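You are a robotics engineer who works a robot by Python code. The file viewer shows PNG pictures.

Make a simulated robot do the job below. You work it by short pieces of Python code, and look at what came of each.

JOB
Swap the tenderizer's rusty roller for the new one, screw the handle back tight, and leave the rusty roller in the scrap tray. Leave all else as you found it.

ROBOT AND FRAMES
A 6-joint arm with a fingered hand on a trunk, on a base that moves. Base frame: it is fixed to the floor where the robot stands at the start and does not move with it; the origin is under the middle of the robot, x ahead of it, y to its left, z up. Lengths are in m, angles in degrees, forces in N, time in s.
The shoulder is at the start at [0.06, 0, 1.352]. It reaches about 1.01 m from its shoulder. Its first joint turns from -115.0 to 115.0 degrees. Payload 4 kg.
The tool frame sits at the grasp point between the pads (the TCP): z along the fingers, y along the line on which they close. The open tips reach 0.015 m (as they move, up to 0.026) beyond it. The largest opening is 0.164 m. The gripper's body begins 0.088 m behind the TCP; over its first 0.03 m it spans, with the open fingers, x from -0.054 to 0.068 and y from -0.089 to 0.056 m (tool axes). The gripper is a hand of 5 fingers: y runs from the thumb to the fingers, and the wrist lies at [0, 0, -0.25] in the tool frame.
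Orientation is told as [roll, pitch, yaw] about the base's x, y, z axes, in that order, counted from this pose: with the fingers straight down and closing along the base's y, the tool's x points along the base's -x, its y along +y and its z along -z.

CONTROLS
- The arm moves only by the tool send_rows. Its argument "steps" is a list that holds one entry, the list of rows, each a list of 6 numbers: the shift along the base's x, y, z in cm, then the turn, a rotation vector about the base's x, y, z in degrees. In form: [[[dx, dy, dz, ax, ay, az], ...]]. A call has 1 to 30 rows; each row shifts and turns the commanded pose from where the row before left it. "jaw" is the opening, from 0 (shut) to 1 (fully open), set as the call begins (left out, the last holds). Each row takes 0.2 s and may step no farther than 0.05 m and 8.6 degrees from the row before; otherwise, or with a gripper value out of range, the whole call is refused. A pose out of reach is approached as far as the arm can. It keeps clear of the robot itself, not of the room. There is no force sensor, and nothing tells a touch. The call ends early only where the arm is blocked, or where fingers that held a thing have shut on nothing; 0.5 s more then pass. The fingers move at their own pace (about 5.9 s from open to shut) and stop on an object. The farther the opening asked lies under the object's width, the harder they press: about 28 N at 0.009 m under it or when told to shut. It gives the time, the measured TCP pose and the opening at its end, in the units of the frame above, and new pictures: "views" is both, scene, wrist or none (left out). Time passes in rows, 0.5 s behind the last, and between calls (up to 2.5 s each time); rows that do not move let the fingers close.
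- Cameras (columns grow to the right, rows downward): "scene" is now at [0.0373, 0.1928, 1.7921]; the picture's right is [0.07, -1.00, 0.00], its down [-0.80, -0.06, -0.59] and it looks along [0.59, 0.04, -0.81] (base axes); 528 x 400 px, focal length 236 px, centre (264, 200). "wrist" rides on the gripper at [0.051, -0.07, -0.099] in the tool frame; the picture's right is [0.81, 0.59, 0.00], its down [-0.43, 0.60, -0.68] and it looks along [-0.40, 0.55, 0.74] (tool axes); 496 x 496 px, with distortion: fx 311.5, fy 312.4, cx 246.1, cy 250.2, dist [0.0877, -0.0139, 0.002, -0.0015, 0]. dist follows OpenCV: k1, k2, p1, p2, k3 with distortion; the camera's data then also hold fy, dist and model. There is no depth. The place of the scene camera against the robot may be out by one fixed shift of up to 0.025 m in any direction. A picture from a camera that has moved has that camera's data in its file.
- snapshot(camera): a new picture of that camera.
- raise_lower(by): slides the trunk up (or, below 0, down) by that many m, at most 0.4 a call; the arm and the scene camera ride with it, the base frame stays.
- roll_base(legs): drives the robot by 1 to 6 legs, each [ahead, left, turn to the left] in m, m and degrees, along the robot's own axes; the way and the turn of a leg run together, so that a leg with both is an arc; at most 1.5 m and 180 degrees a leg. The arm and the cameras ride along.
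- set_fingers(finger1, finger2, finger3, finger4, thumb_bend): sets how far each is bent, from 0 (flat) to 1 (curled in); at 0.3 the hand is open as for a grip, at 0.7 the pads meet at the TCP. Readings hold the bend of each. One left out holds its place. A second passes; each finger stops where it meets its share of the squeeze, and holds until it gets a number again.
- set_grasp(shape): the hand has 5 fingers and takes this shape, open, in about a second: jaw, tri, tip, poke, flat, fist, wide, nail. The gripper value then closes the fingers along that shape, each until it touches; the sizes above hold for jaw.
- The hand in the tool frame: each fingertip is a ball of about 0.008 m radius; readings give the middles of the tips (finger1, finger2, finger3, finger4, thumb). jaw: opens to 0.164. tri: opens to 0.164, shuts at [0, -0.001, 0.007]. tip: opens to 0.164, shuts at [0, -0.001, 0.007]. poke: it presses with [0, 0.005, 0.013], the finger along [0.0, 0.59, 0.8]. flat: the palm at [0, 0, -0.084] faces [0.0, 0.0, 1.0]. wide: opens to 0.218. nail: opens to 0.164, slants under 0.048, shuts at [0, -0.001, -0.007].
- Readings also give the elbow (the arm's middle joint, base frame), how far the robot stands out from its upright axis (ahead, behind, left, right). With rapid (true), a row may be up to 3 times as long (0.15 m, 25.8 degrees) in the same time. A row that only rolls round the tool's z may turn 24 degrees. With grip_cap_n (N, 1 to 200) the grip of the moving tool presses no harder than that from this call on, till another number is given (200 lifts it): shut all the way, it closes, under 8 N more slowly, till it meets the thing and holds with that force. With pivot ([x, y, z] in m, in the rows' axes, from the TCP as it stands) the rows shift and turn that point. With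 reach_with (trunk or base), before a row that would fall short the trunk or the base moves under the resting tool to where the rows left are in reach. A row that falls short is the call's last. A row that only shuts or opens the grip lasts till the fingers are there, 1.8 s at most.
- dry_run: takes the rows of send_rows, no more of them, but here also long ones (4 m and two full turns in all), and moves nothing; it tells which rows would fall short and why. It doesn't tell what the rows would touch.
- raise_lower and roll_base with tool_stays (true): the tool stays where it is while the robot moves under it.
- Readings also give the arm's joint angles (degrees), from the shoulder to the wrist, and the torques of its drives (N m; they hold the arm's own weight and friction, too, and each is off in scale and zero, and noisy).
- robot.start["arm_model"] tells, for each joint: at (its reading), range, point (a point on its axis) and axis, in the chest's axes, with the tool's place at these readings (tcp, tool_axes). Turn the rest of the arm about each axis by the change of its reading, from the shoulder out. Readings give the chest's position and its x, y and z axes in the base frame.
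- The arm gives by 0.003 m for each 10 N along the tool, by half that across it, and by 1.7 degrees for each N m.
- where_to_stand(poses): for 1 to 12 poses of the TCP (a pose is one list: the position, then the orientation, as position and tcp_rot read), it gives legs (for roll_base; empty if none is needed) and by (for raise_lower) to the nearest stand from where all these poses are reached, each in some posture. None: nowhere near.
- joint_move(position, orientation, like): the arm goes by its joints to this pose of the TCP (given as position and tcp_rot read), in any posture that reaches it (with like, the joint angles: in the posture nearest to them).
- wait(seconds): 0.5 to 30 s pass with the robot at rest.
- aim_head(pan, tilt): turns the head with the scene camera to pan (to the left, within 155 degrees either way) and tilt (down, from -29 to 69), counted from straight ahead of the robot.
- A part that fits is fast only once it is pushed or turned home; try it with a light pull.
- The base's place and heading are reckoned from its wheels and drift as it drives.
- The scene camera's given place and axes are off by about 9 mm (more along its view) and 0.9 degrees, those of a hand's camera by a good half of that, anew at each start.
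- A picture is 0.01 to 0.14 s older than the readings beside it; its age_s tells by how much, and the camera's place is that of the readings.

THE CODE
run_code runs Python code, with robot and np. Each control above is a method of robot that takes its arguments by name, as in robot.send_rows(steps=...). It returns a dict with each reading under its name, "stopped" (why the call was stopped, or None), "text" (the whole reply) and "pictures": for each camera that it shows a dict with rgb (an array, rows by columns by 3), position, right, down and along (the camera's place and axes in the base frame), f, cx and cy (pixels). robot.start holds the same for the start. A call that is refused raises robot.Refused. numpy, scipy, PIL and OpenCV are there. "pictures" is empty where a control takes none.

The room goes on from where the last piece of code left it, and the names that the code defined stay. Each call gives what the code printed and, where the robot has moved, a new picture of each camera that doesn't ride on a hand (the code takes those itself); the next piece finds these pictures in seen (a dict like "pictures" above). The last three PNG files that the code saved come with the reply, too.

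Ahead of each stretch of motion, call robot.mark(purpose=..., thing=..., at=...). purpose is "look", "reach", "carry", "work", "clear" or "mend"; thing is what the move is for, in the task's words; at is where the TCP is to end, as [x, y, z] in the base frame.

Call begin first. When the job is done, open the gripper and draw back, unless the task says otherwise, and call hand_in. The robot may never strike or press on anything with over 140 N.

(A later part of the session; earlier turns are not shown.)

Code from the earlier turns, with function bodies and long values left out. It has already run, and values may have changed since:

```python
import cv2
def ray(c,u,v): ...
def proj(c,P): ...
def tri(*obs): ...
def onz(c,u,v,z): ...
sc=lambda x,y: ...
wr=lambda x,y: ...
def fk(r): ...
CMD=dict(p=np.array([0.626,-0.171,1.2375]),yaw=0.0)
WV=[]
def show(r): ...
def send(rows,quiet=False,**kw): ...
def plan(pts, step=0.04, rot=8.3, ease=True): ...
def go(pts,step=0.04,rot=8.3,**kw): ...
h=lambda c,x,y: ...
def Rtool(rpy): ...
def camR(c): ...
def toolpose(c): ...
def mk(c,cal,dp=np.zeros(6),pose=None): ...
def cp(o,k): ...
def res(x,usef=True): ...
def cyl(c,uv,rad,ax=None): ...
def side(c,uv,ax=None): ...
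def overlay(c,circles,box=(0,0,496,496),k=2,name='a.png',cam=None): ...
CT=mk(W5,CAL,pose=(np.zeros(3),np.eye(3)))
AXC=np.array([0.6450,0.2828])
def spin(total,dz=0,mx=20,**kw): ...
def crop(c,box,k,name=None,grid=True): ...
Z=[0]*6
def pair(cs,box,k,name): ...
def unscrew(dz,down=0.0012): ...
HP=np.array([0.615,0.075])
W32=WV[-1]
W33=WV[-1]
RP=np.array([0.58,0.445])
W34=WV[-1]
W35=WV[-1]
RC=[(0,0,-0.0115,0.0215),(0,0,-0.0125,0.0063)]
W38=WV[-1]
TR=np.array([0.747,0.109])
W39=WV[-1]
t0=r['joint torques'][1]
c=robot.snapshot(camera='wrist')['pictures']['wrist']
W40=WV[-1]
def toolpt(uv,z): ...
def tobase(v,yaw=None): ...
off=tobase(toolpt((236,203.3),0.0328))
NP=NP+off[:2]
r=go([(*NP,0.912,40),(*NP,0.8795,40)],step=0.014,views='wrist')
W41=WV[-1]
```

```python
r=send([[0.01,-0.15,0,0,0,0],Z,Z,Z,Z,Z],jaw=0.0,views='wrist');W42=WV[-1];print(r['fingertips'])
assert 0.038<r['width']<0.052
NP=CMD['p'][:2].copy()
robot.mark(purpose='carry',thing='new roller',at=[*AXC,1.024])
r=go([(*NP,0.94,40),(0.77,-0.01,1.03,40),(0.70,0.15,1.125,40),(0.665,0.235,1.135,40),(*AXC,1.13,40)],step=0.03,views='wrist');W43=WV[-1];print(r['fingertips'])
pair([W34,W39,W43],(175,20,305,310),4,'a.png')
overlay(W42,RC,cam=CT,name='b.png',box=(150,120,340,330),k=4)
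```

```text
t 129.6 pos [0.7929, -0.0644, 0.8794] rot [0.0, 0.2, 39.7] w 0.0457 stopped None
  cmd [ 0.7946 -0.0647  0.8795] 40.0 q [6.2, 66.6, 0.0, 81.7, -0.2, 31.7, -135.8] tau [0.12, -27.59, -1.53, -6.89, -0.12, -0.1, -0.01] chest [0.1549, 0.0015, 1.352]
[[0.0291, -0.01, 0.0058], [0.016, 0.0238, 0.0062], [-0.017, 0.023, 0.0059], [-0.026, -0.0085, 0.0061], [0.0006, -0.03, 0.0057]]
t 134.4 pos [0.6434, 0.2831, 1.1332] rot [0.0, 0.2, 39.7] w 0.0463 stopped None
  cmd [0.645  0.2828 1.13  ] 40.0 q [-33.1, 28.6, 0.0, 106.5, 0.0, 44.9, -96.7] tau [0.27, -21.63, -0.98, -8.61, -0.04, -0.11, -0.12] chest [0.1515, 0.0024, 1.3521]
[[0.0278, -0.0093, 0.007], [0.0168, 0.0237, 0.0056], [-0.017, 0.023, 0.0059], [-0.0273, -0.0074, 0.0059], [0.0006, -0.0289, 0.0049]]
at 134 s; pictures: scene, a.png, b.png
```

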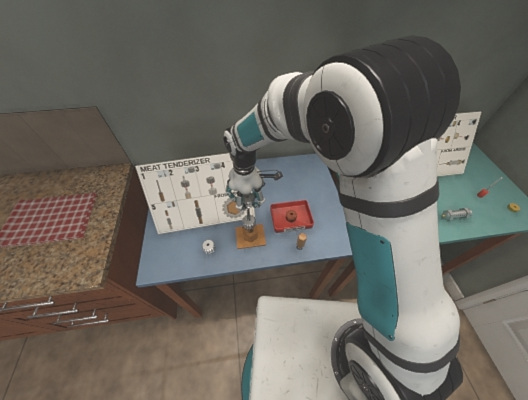

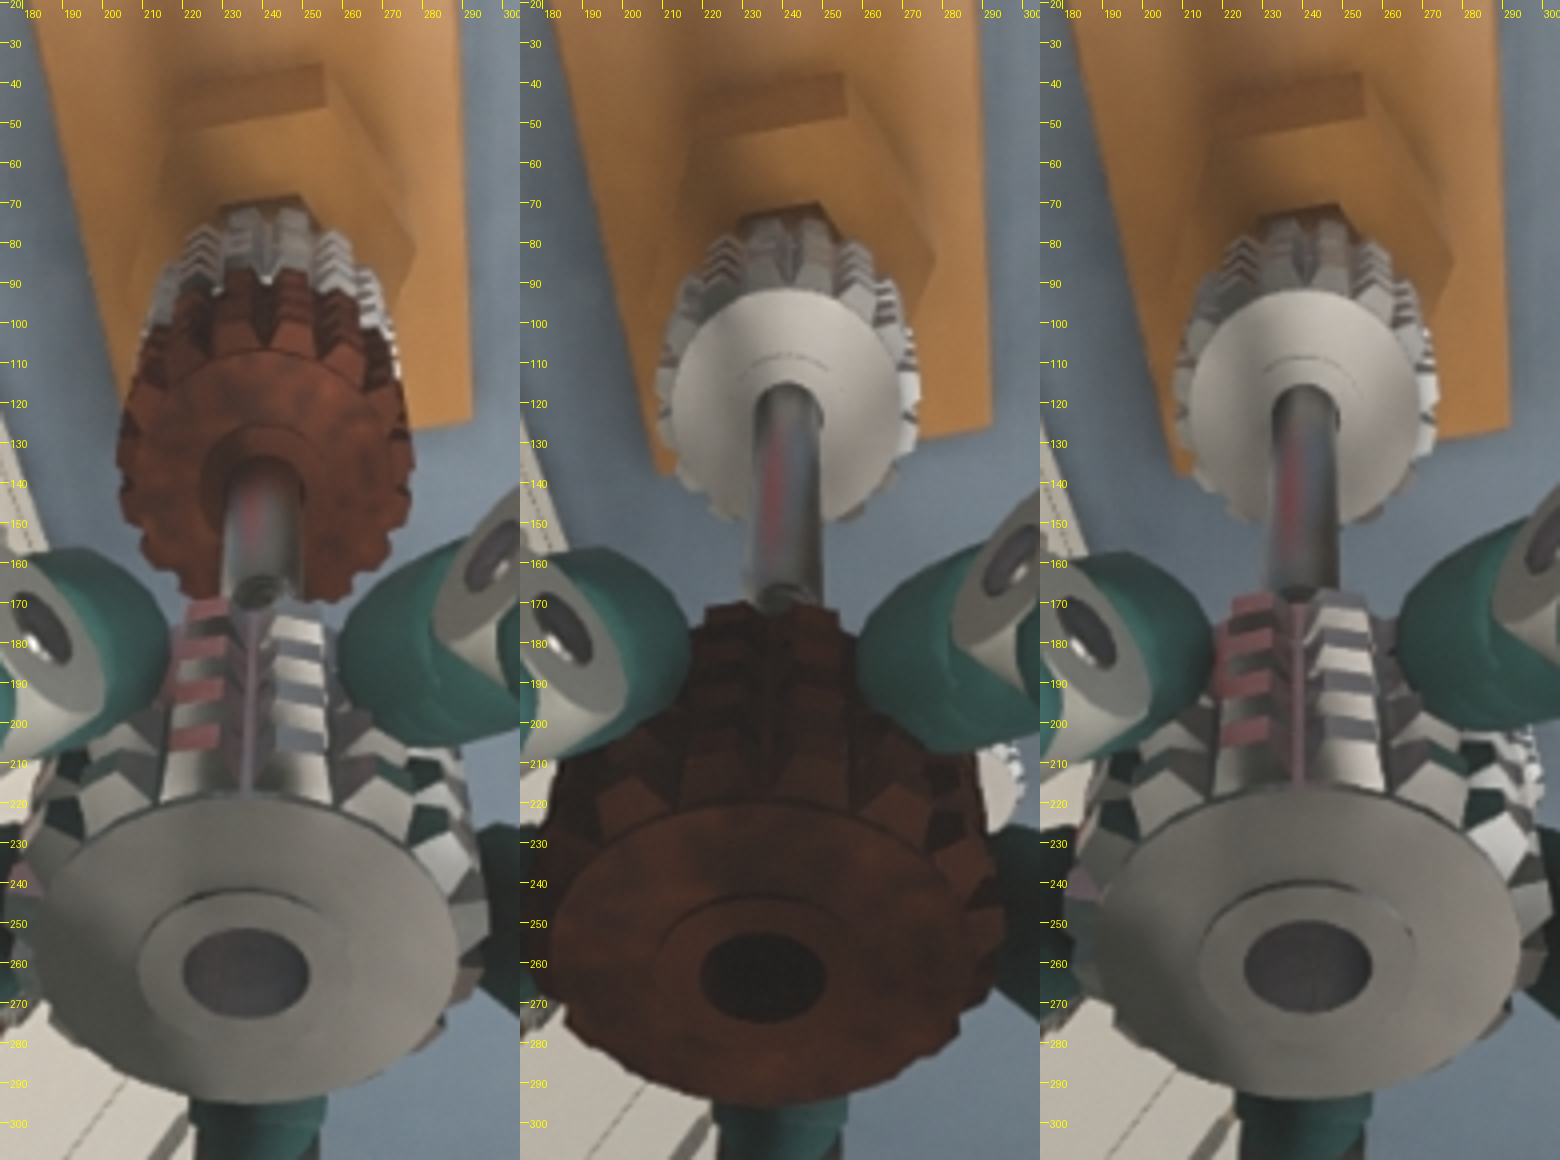

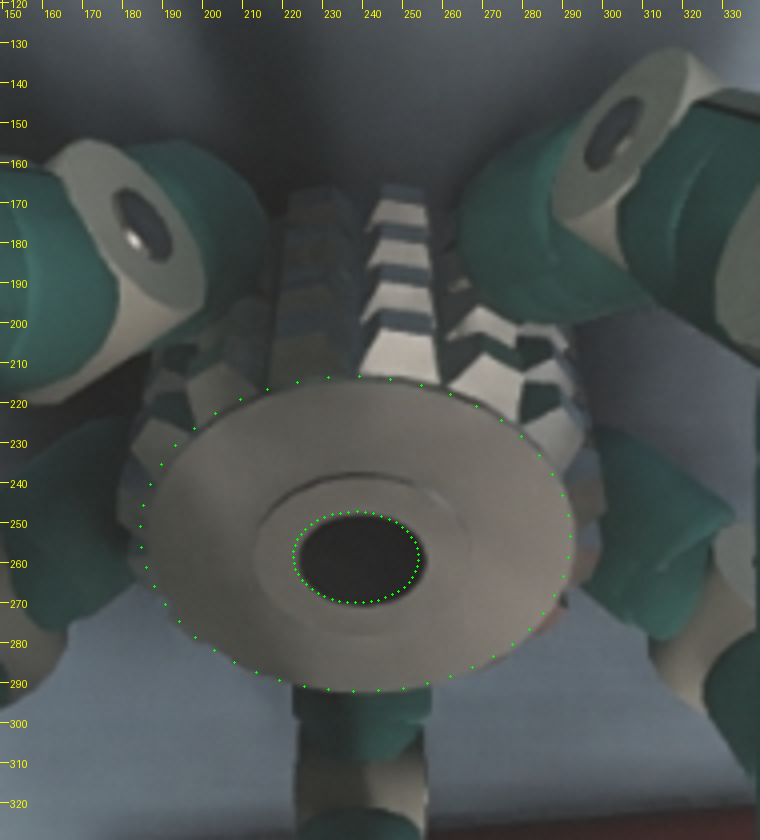

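```python
robot.mark(purpose='work',thing='new roller',at=[0.647,0.283,1.022])
r=send([[0.1,0.02,-.7,0,0,0],[0.1,0.02,-.9,0,0,0],[0,0,-.7,0,0,0],[0,0,-.5,0,0,0]],views='wrist');a=WV[-1]
b=a
if r['joint torques'][1]<-20.5:
    r=send([[0,0,-.5,0,0,0]]*2+[[0,0,-.4,0,0,0]]*2,views='wrist');b=WV[-1]
pair([W43,a,b],(175,20,305,310),4,'a.png')
```

```text
t 135.6 pos [0.6461, 0.2844, 1.104] rot [0.0, 0.3, 39.7] w 0.0463 stopped None
  cmd [0.647  0.2832 1.102 ] 40.0 q [-33.0, 31.9, 0.0, 106.3, 0.0, 41.9, -96.8] tau [-0.11, -22.96, -1.02, -8.06, -0.03, -0.04, 0.0] chest [0.1518, 0.0026, 1.3521]
t 136.7 pos [0.6453, 0.283, 1.0856] rot [0.0, 0.2, 39.7] w 0.0463 stopped None
  cmd [0.647  0.2832 1.084 ] 40.0 q [-33.1, 33.8, 0.0, 106.4, 0.0, 39.9, -96.7] tau [-0.19, -23.09, -1.31, -7.55, -0.09, -0.08, -0.08] chest [0.1518, 0.0025, 1.3521]
at 137 s; pictures: scene, a.png
```

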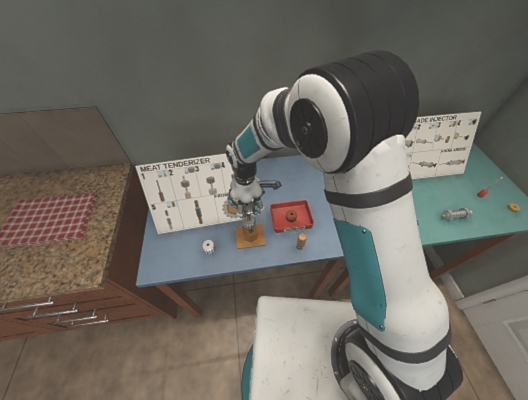

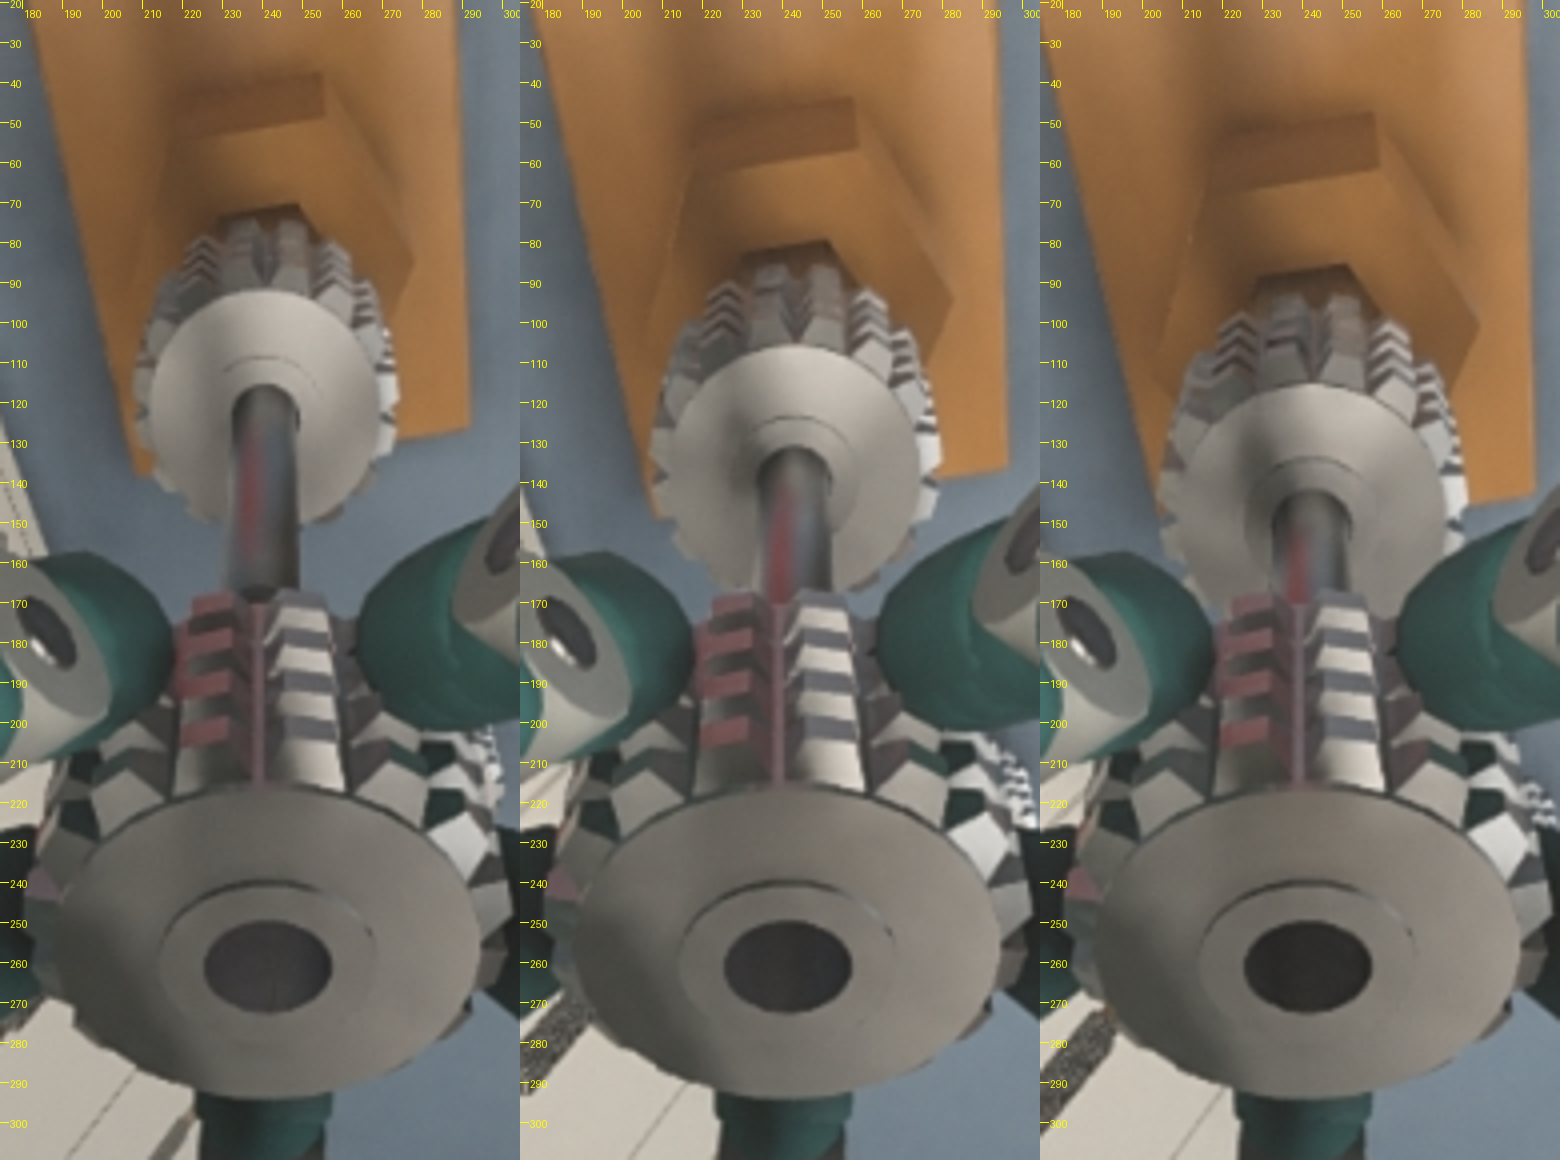

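```python
r=send([[0.01,0,-.7,0,0,0]]*4,views='wrist');a=WV[-1]
b=a
if r['joint torques'][1]<-20.5:
    r=send([[0,0,-d,0,0,0] for d in (.8,.8,.8,.6,.35,.15)],views='wrist');b=WV[-1]
pair([W38,a,b],(175,110,305,400),4,'a.png')
```

```text
t 137.9 pos [0.6455, 0.2832, 1.0589] rot [0.0, 0.2, 39.7] w 0.0463 stopped None
  cmd [0.6474 0.2832 1.056 ] 40.0 q [-33.1, 37.1, 0.0, 106.1, 0.0, 37.0, -96.7] tau [-0.08, -23.78, -1.06, -7.04, -0.09, -0.07, -0.06] chest [0.1518, 0.0026, 1.3521]
t 139.6 pos [0.6464, 0.283, 1.0239] rot [0.0, 0.2, 39.7] w 0.0463 stopped None
  cmd [0.6474 0.2832 1.021 ] 40.0 q [-33.0, 41.5, 0.0, 105.1, 0.0, 33.5, -96.8] tau [0.08, -23.35, -1.39, -7.43, -0.07, -0.12, 0.02] chest [0.1517, 0.0026, 1.3521]
at 140 s; pictures: scene, a.png
```

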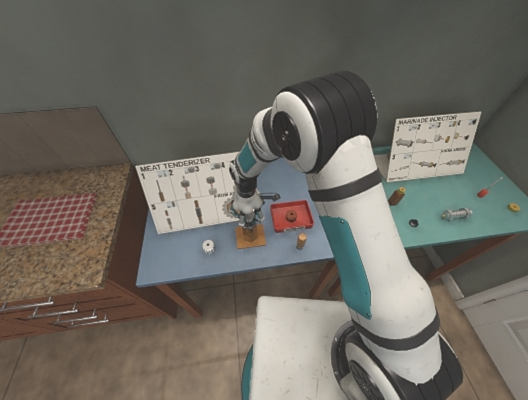

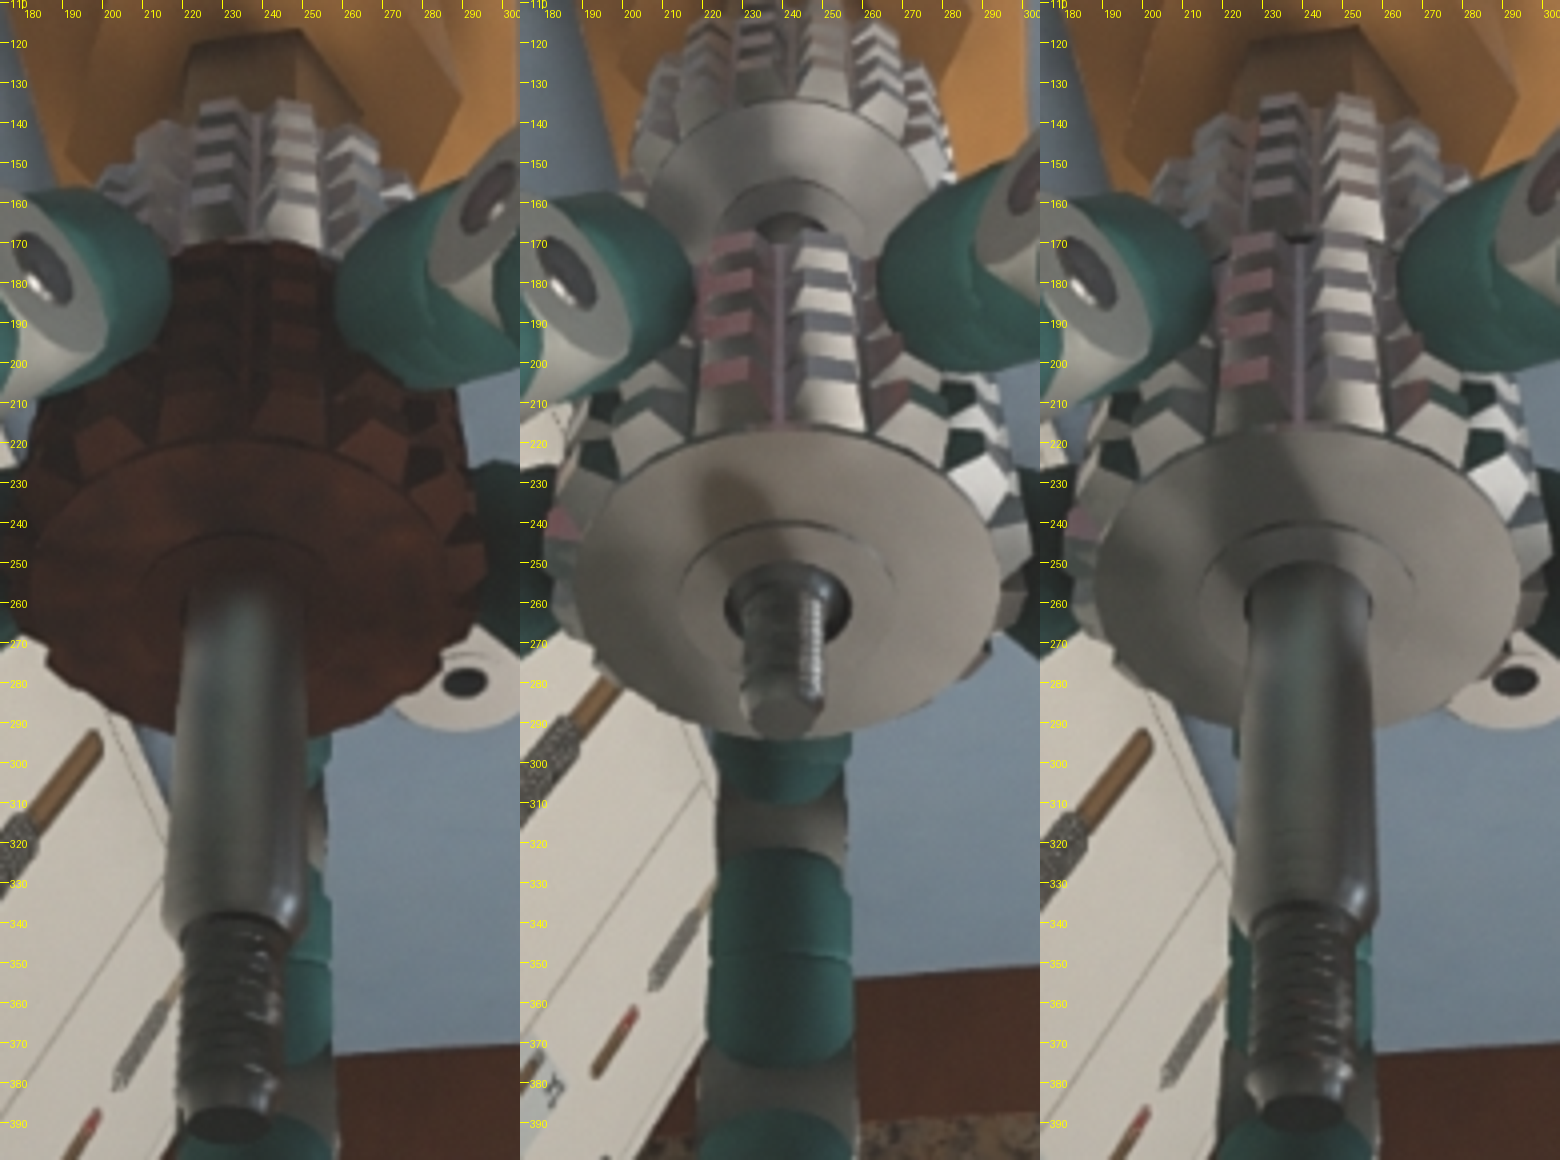

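```python
r=send([[0,0,-.17,0,0,0]])
robot.mark(purpose='clear',thing='new roller',at=[*AXC,1.118])
r=send([Z],jaw=0.42)
assert r['width']>0.06
robot.mark(purpose='reach',thing='top roller',at=[*RP,0.879])
r=go([(*AXC,1.115,40),(0.62,0.345,1.122,28),(0.588,0.425,1.06,5),(*RP,0.97,-10),(*RP,0.92,-10)],step=0.03,views='wrist');W44=WV[-1]
def hole(c,box=(205,170,275,290)):
    g=cv2.GaussianBlur(c['rgb'].astype(np.float32).mean(2),(0,0),1)[box[1]:box[3],box[0]:box[2]]
    gg=cv2.GaussianBlur(g,(0,0),6)-cv2.GaussianBlur(g,(0,0),16)
    v,u=np.unravel_index(np.argmin(gg),g.shape)
    ring=np.median([g[min(v+16,g.shape[0]-1),u],g[v,max(u-21,0)],g[v,min(u+21,g.shape[1]-1)]])
    n,l,st,ce=cv2.connectedComponentsWithStats((g<(g[v,u]+ring)/2).astype(np.uint8))
    return ce[l[v,u]]+box[:2],st[l[v,u]]
print(hole(W40,(205,175,275,230)),hole(W44,(205,180,275,235)),hole(W35,(205,230,275,295)))
print(tobase(toolpt(hole(W44,(205,180,275,235))[0],0.9225-0.8935)),tobase(toolpt(hole(W35,(205,230,275,295))[0],0.878-0.8935)))
pair([W35,W44],(165,110,315,310),4,'a.png')
```

```text
t 139.9 pos [0.6464, 0.2835, 1.0216] rot [0.0, 0.2, 39.7] w 0.0464 stopped None
  cmd [0.6474 0.2832 1.0193] 40.0 q [-33.0, 41.6, 0.0, 105.0, 0.0, 33.5, -96.9] tau [0.03, -21.87, -1.15, -6.88, -0.05, -0.17, -0.06] chest [0.1516, 0.0025, 1.3522]
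t 141.3 pos [0.6468, 0.2818, 1.0207] rot [0.0, 0.2, 39.7] w 0.0698 stopped None
  cmd [0.6474 0.2832 1.0193] 40.0 q [-33.0, 41.8, 0.0, 105.1, 0.0, 33.3, -96.8] tau [-0.08, -23.19, -0.95, -6.96, -0.07, -0.04, -0.02] chest [0.1516, 0.0025, 1.3521]
t 144.8 pos [0.5799, 0.4434, 0.9216] rot [0.1, 0.0, -10.4] w 0.0698 stopped None
  cmd [0.58  0.445 0.92 ] -10.0 q [-50.2, 60.0, 0.0, 87.7, 0.1, 32.1, -29.6] tau [0.54, -25.82, -1.46, -6.29, -0.02, -0.05, -0.06] chest [0.1511, 0.0031, 1.3514]
(array([235.91807229, 203.33493976]), array([ 19,  18,  25,  22, 415], dtype=int32)) (array([243.19575472, 207.66981132]), array([ 26,  17,  25,  22, 424], dtype=int32)) (array([236.97649186, 267.3761302 ]), array([ 17,  27,  31,  22, 553], dtype=int32))
[ 0.00152505  0.00351164 -0.029     ] [0.00155527 0.00069807 0.0155    ]
at 145 s; pictures: scene, a.png
```

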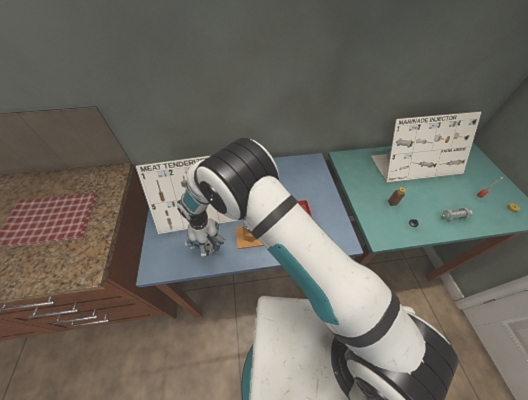

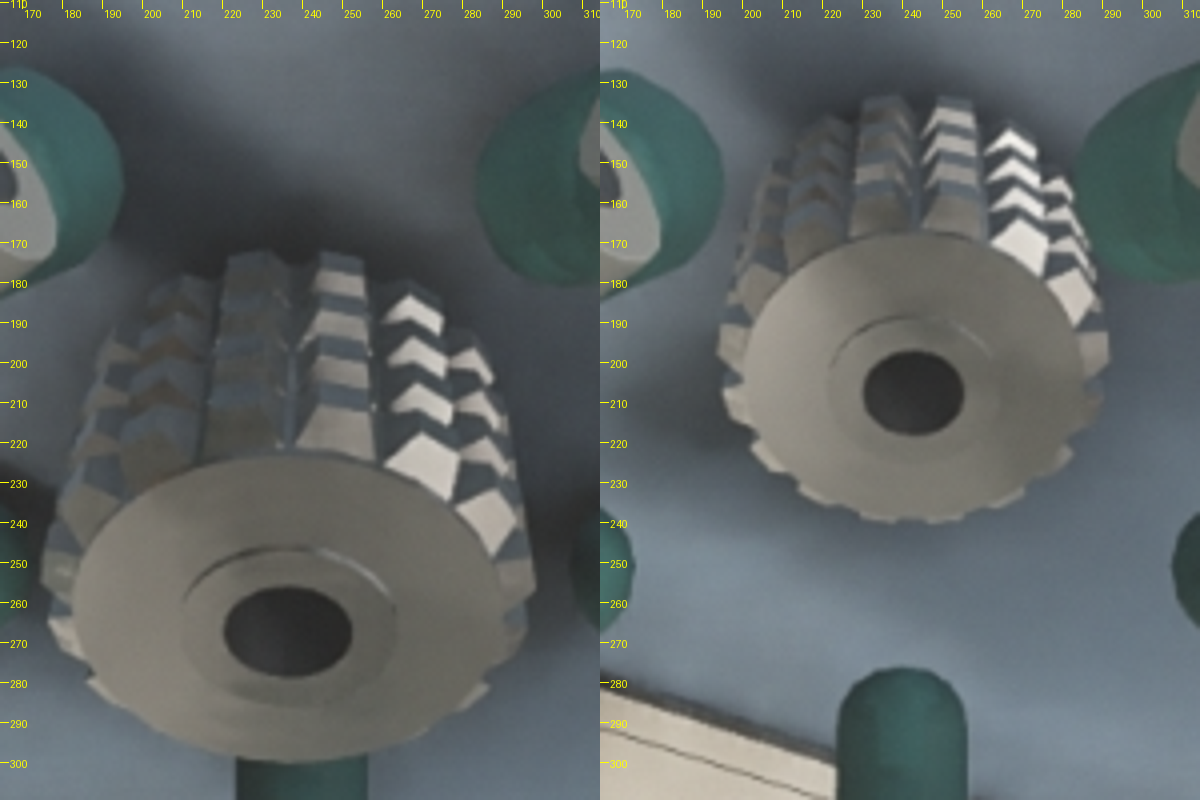

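```python
RP2=RP+[0.0007,0.0025]
r=go([(*RP2,0.908,-10),(*RP2,0.8795,-10)],step=0.014,views='wrist');W45=WV[-1]
hc=hole(W45,(205,225,275,290))[0];print(hc)
assert np.linalg.norm(hc-[238,258.5])<6
r=send([Z],jaw=0.0,views='wrist');W46=WV[-1];print(r['fingertips'])
assert 0.038<r['width']<0.052
robot.mark(purpose='carry',thing='top roller',at=[*AXC,1.058])
r=go([(*RP2,0.96,-8),(0.588,0.425,1.07,6),(0.615,0.355,1.135,26),(0.646,0.283,1.13,40)],step=0.03,views='wrist');W47=WV[-1];print(r['fingertips'])
pair([W34,W43,W47],(175,20,305,310),4,'a.png')
for c in (W34,W43,W47): print(hole(c,(205,230,275,292)))
```

```text
t 146.1 pos [0.5796, 0.4479, 0.8812] rot [0.1, 0.0, -10.4] w 0.0698 stopped None
  cmd [0.5807 0.4475 0.8795] -10.0 q [-50.5, 65.8, 0.0, 83.6, 0.1, 30.5, -29.4] tau [0.15, -27.1, -0.74, -6.22, -0.11, -0.03, -0.05] chest [0.1511, 0.0032, 1.3514]
[234.34851138 257.58143608]
t 149.0 pos [0.5795, 0.4486, 0.882] rot [0.1, 0.0, -10.4] w 0.0497 stopped None
  cmd [0.5807 0.4475 0.8795] -10.0 q [-50.6, 65.8, 0.0, 83.5, 0.1, 30.6, -29.3] tau [0.64, -27.22, -0.87, -6.71, -0.06, -0.05, -0.09] chest [0.1512, 0.0033, 1.3514]
[[0.0271, -0.0097, 0.0065], [0.0145, 0.022, 0.0047], [-0.016, 0.0223, 0.0048], [-0.0292, -0.0089, 0.0047], [-0.0001, -0.032, 0.0051]]
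t 152.2 pos [0.6458, 0.2827, 1.1343] rot [0.2, 0.3, 39.7] w 0.0494 stopped None
  cmd [0.646 0.283 1.13 ] 40.0 q [-32.9, 28.8, 0.0, 106.1, 0.3, 45.3, -97.0] tau [-0.5, -21.78, -1.21, -9.35, -0.07, 0.11, -0.02] chest [0.1522, 0.0013, 1.352]
[[0.0275, -0.0091, 0.0064], [0.0145, 0.022, 0.0047], [-0.016, 0.0223, 0.0048], [-0.0286, -0.0091, 0.0044], [-0.0001, -0.032, 0.0051]]
(array([235.79862306, 262.7091222 ]), array([ 15,  22,  33,  23, 581], dtype=int32))
(array([241.24378109, 261.08623549]), array([ 20,  20,  33,  23, 603], dtype=int32))
(array([233.93968254, 258.77301587]), array([ 13,  17,  33,  24, 630], dtype=int32))
at 152 s; pictures: scene, a.png
```

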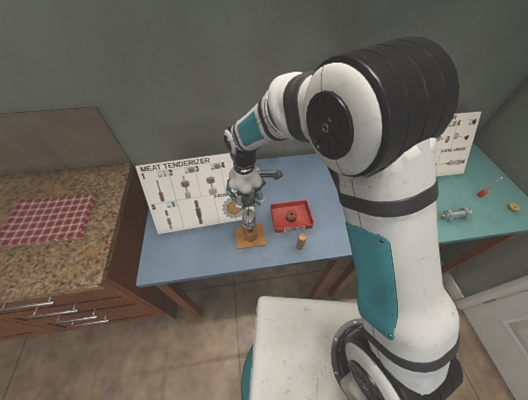

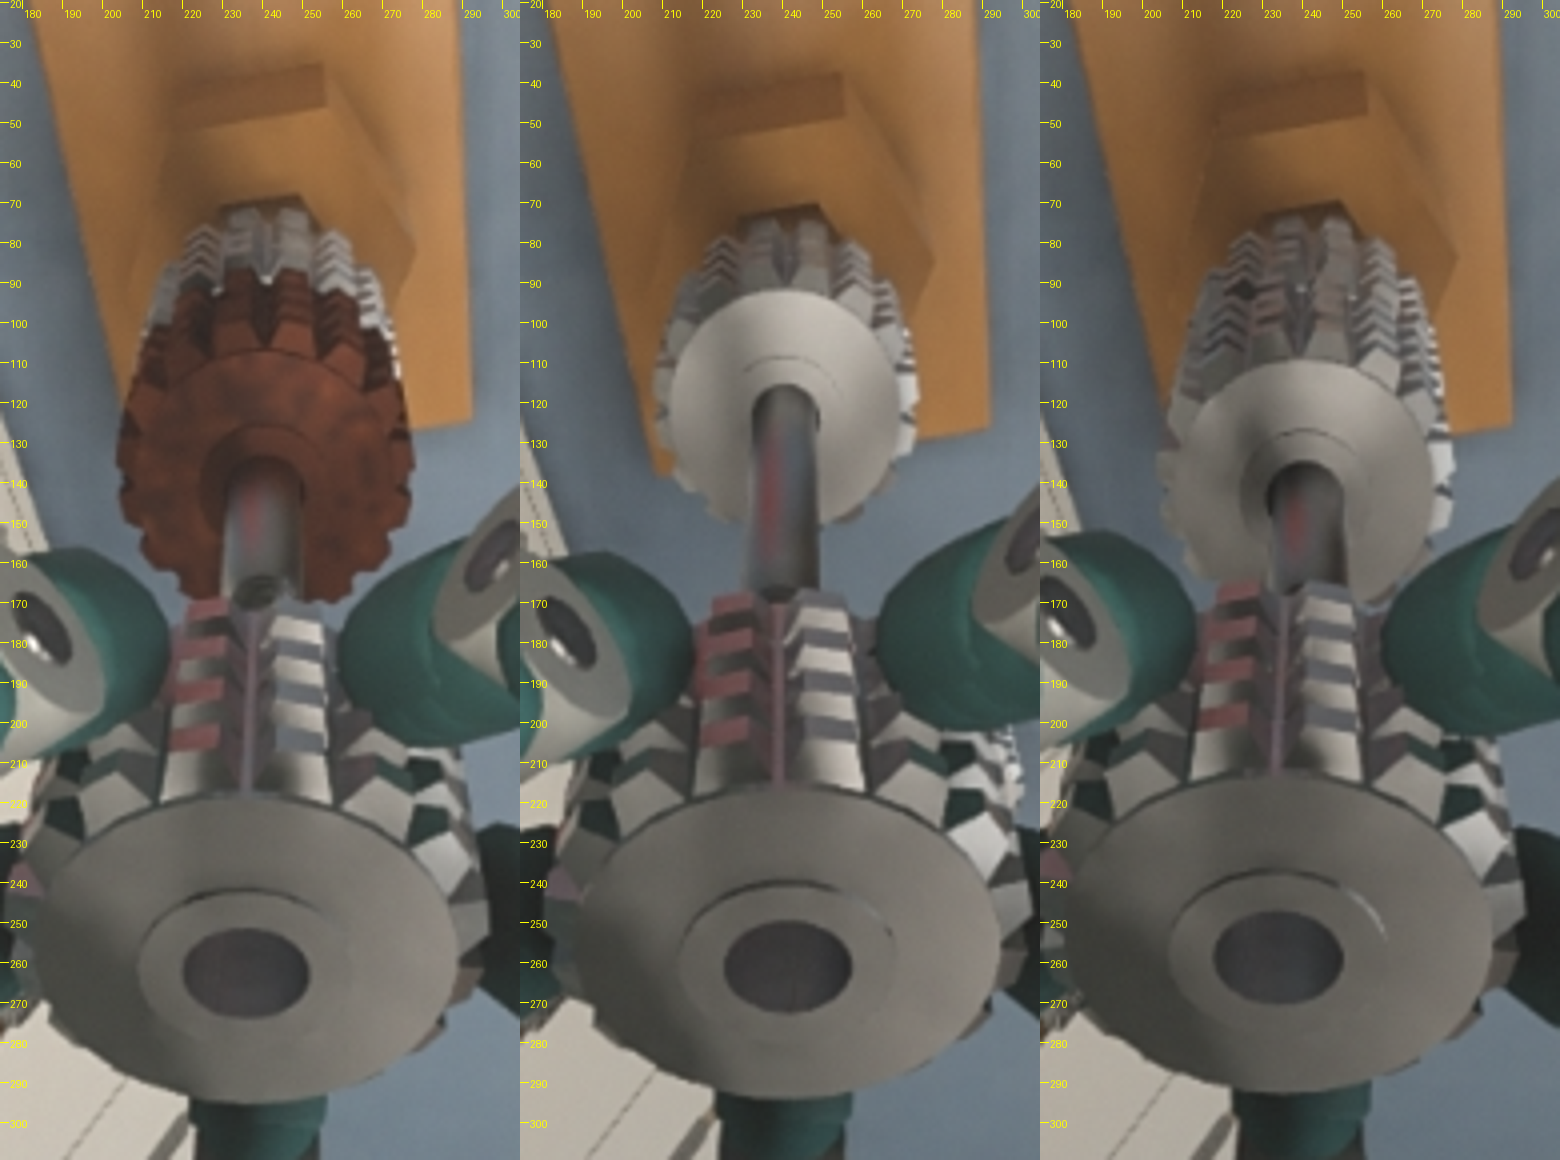

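```python
robot.mark(purpose='work',thing='top roller',at=[0.6444,0.2855,1.056])
r=send([[-0.09,0.12,-.7,0,0,0],[-0.08,0.12,-.9,0,0,0],[0,0,-.7,0,0,0],[0,0,-.5,0,0,0]],views='wrist');a=WV[-1]
b=a
if r['joint torques'][1]<-20.5:
    r=send([[0,0,-.5,0,0,0]]*2+[[0,0,-.4,0,0,0]]*2,views='wrist');a=b=WV[-1]
    if r['joint torques'][1]<-20.5:
        r=send([[0,0,-d,0,0,0] for d in (.7,.8,.7,.4,.25)],views='wrist');b=WV[-1]
pair([W33,a,b],(175,50,305,330),4,'a.png')
```

```text
t 153.6 pos [0.6432, 0.2861, 1.1049] rot [0.1, 0.4, 39.5] w 0.0493 stopped None
  cmd [0.6443 0.2854 1.102 ] 40.0 q [-33.4, 31.7, 0.0, 106.3, 0.1, 42.2, -96.3] tau [-0.19, -22.61, -1.67, -8.53, -0.05, -0.05, -0.04] chest [0.1522, 0.0015, 1.352]
t 154.9 pos [0.6457, 0.2853, 1.0929] rot [-0.2, 0.1, 39.5] w 0.0493 stopped None
  cmd [0.6443 0.2854 1.084 ] 40.0 q [-33.5, 33.3, 0.0, 106.0, -0.3, 40.7, -95.9] tau [-0.27, -13.62, -1.1, -3.32, -0.15, -0.4, -0.04] chest [0.1513, 0.002, 1.3526]
at 155 s; pictures: scene, a.png
```

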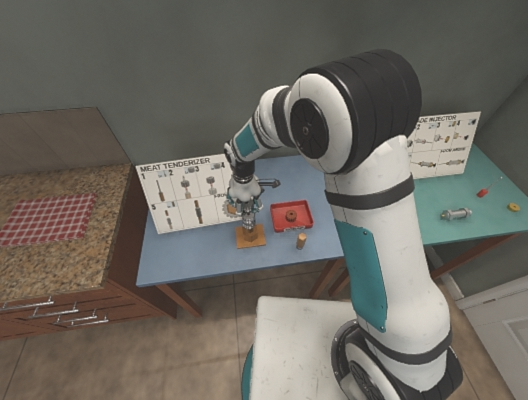

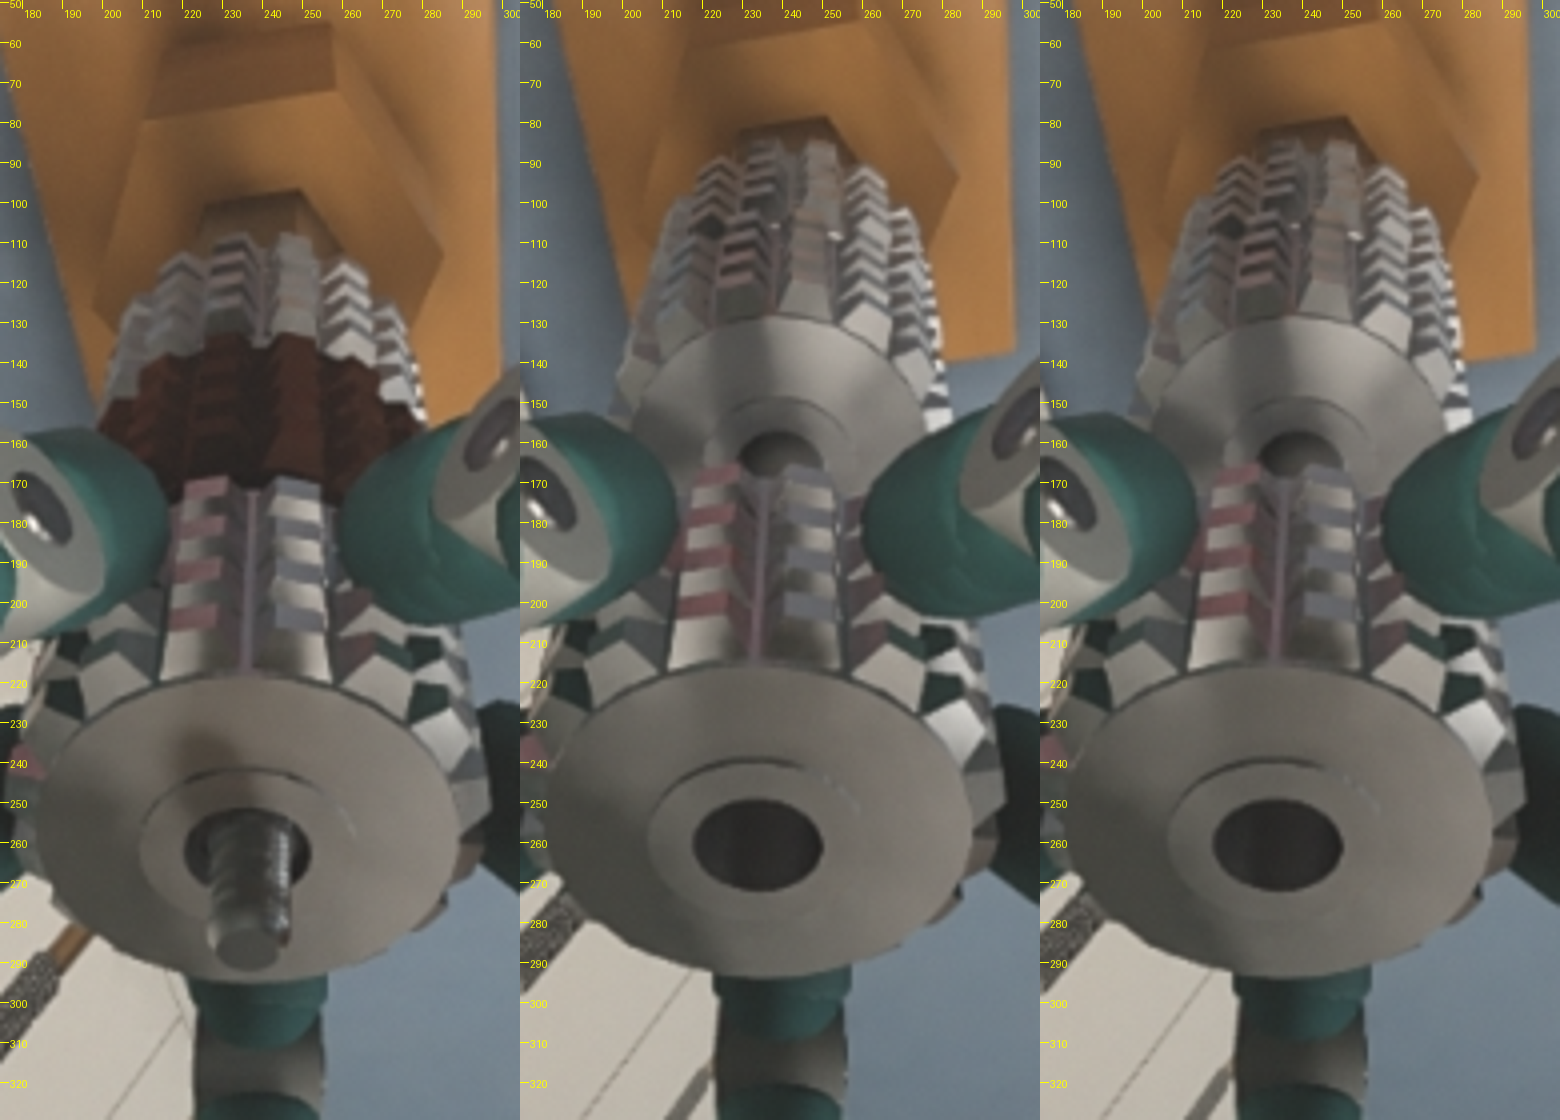

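```python
Wa,Wb=WV[-2],WV[-1]
pair([W47,Wa,Wb],(195,90,285,190),6,'a.png')
def fitcirc(c,z,rad,arc,init,sign=None):
    g=cv2.GaussianBlur(c['rgb'].astype(np.float32).mean(2),(0,0),0.7)
    from scipy.ndimage import map_coordinates as mc
    a=np.radians(-54+np.linspace(-arc,arc,60));best=None
    for dx in np.arange(-.004,.004,.0002):
        for dy in np.arange(-.004,.004,.0002):
            s=[]
            for rr in (rad-.0006,rad+.0006):
                U=proj(CT,np.c_[init[0]+dx+rr*np.cos(a),init[1]+dy+rr*np.sin(a),z+0*a]);s.append(mc(g,[U[:,1],U[:,0]],order=1))
            v=np.mean(np.tanh((s[0]-s[1])/30))
            if best is None or v>best[0]: best=(v,init[0]+dx,init[1]+dy)
    return np.round(tobase([best[1],best[2],z])*1000,1),round(float(best[0]),2)
for c,zt in ((W47,1.1328),(Wa,1.1048),(Wb,1.0925)):
    print('mid roller',fitcirc(c,zt-1.0355,0.0213,80,(0,0)),'held',np.round(1000*tobase(toolpt(hole(c,(205,230,275,292))[0],-0.014)),1))
for c in WV:
    if 134<c['r']['t']<138: print('ref',c['cmd']['p'].round(4),fitcirc(c,c['cmd']['p'][2]+.0025-0.9995,0.0213,80,(0,0)),np.round(1000*tobase(toolpt((241.3,261.1),-0.014)),1))
```

```text
mid roller (array([  1.2,   0.5, -97.3]), 0.42) held [ 1.9 -1.5 14. ]
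mid roller (array([  2.7,  -2.7, -69.3]), 0.35) held [ 1.8 -1.5 14. ]
mid roller (array([  2.1,  -3.4, -57. ]), 0.27) held [ 1.9 -0.4 14. ]
ref [0.645  0.2828 1.13  ] (array([   1.4,    0.9, -133. ]), 0.64) [-1.1 -0.5 14. ]
ref [0.647  0.2832 1.102 ] (array([  -0.5,    0.9, -105. ]), 0.51) [-1.1 -0.5 14. ]
ref [0.647  0.2832 1.084 ] (array([  0. ,   0.6, -87. ]), 0.41) [-1.1 -0.5 14. ]
ref [0.6474 0.2832 1.056 ] (array([  1.1,  -0.1, -59. ]), 0.25) [-1.1 -0.5 14. ]
at 155 s; pictures: a.png
```

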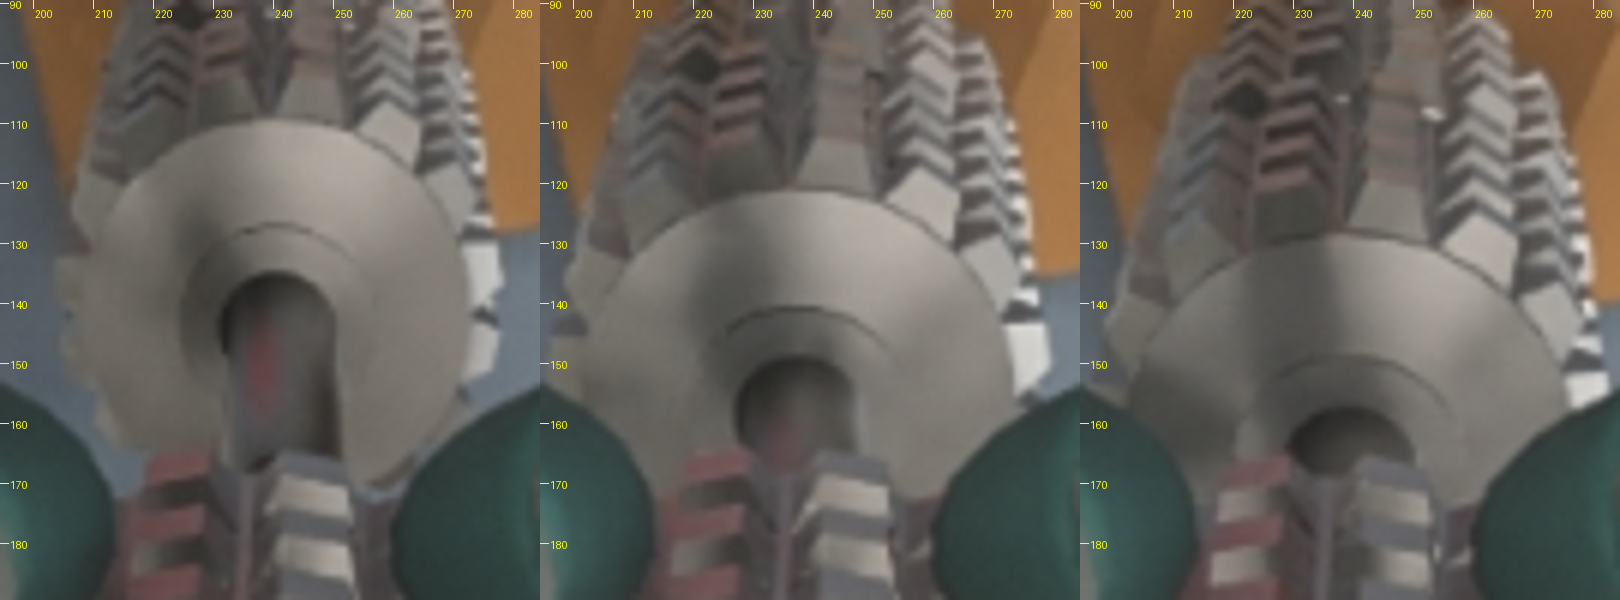

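```python
robot.mark(purpose='mend',thing='top roller',at=[0.6446,0.2836,1.086])
r=send([[0,0,.45,0,0,0],[0.01,-0.09,.3,0,0,0],[0.02,-0.09,0,0,0,0],[0,0,-.25,0,0,0],[0,0,-.3,0,0,0]],views='wrist');a=b=WV[-1]
if r['joint torques'][1]<-20.5:
    robot.mark(purpose='work',thing='top roller',at=[0.6446,0.2836,1.056])
    r=send([[0,0,-d,0,0,0] for d in (.6,.8,.8,.5,.3)],views='wrist');b=WV[-1]
pair([W33,a,b],(175,50,305,330),4,'a.png')
```

```text
t 157.0 pos [0.644, 0.2836, 1.0883] rot [-0.1, 0.2, 39.5] w 0.0494 stopped None
  cmd [0.6446 0.2836 1.086 ] 40.0 q [-33.3, 33.4, 0.0, 106.7, -0.1, 40.0, -96.3] tau [0.6, -22.31, -1.03, -8.48, -0.02, 0.08, -0.07] chest [0.1519, 0.0031, 1.3529]
t 158.2 pos [0.6432, 0.2839, 1.0587] rot [-0.1, 0.2, 39.5] w 0.0494 stopped None
  cmd [0.6446 0.2836 1.056 ] 40.0 q [-33.4, 36.9, 0.0, 106.4, -0.1, 36.7, -96.2] tau [0.23, -23.27, -1.13, -7.21, -0.01, -0.01, -0.06] chest [0.152, 0.0031, 1.353]
at 158 s; pictures: scene, a.png
```

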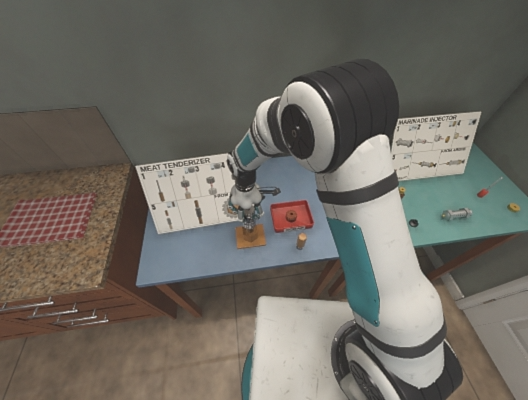

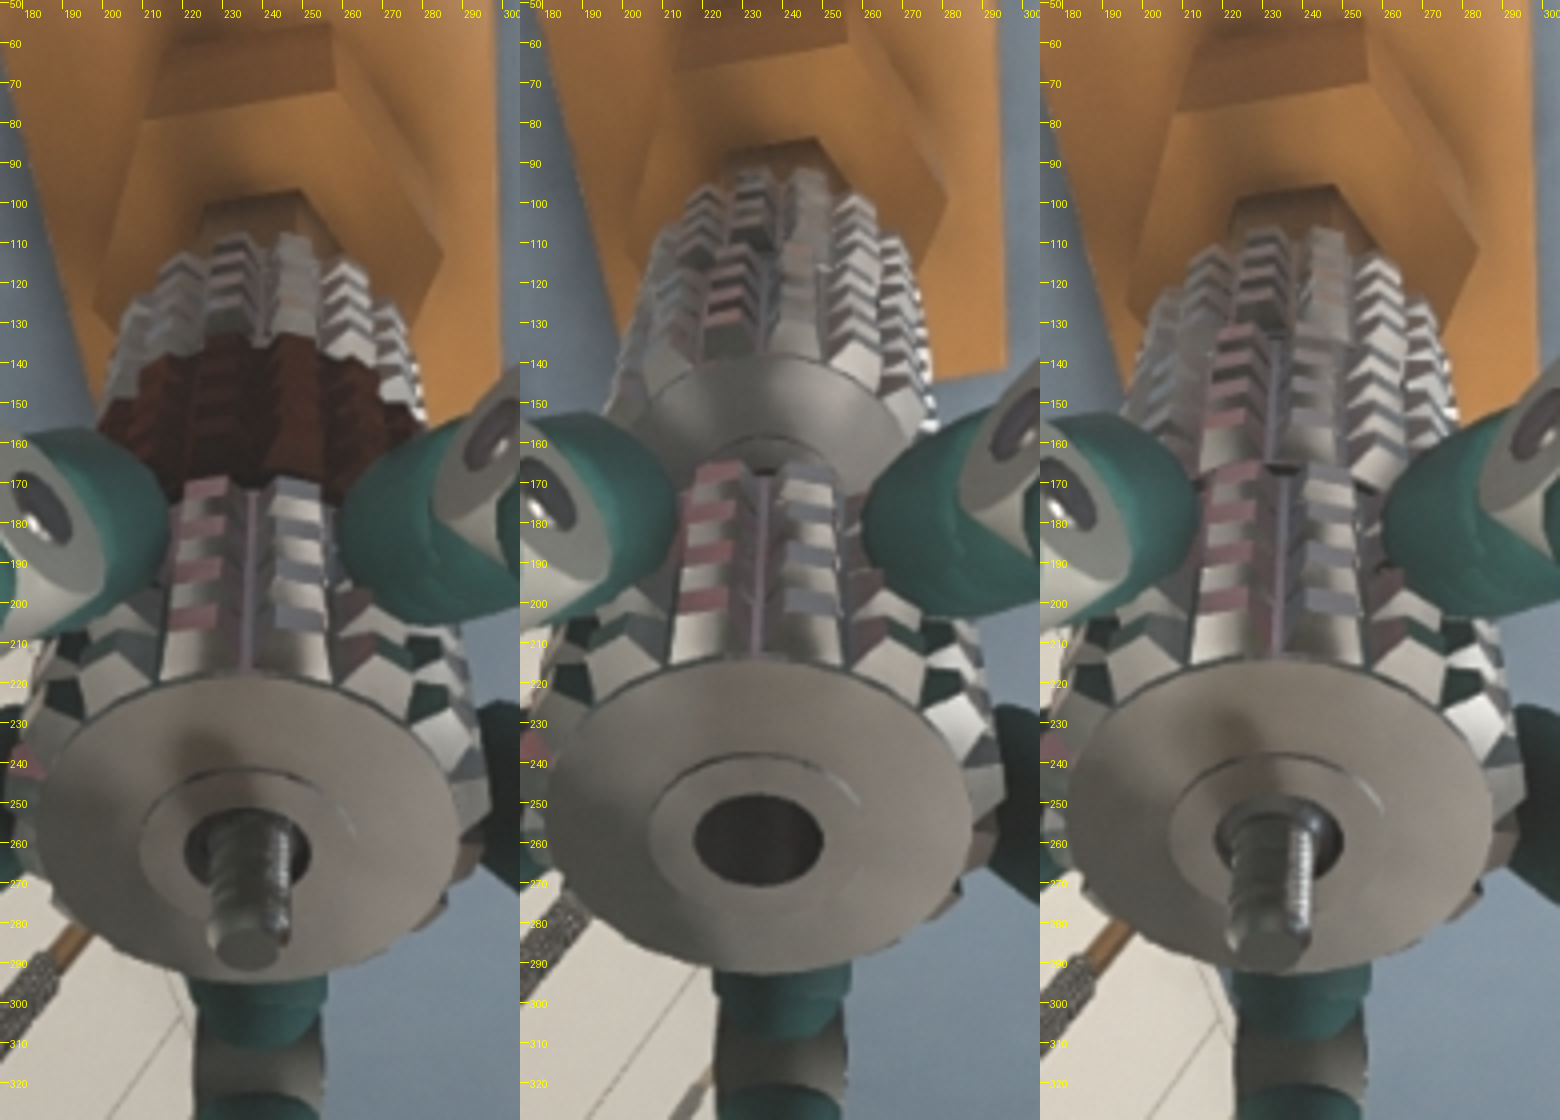

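```python
r=send([[0,0,-.12,0,0,0]])
robot.mark(purpose='clear',thing='top roller',at=[*AXC,1.125])
r=send([Z],jaw=0.40,views='wrist');W48=WV[-1]
assert r['width']>0.058
robot.mark(purpose='reach',thing='tenderizer handle',at=[*HP,0.9075])
r=go([(*AXC,1.115,43),(0.637,0.21,1.125,52),(0.622,0.115,1.08,63),(*HP,1.01,70),(*HP,0.975,70)],step=0.03,views='wrist');W49=WV[-1]
overlay(W49,[(0,0,0.977-0.951,0.014),(0,0,0.977-0.856,0.014)],cam=CT,name='a.png',box=(160,60,330,280),k=5)
pair([W32,W48],(165,90,315,310),4,'b.png')
```

```text
t 158.5 pos [0.6433, 0.2839, 1.0586] rot [-0.1, 0.2, 39.5] w 0.0494 stopped None
  cmd [0.6446 0.2836 1.0548] 40.0 q [-33.4, 36.9, 0.0, 106.4, -0.1, 36.7, -96.2] tau [-0.06, -21.31, -1.05, -7.31, -0.06, -0.05, 0.02] chest [0.1519, 0.0031, 1.3529]
t 160.0 pos [0.6423, 0.285, 1.057] rot [-0.1, 0.2, 39.5] w 0.0666 stopped None
  cmd [0.6446 0.2836 1.0548] 40.0 q [-33.4, 37.1, 0.0, 106.3, -0.1, 36.7, -96.2] tau [-0.19, -22.17, -1.18, -6.73, -0.07, -0.01, -0.07] chest [0.1518, 0.003, 1.3529]
t 163.0 pos [0.6158, 0.0767, 0.9781] rot [0.0, 0.1, 69.7] w 0.0666 stopped None
  cmd [0.615 0.075 0.975] 70.0 q [-10.8, 38.9, 0.0, 123.6, -0.2, 17.4, -148.7] tau [-0.51, -20.08, -0.77, -4.66, -0.07, -0.13, -0.02] chest [0.1525, 0.0012, 1.3517]
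at 163 s; pictures: scene, a.png, b.png
```

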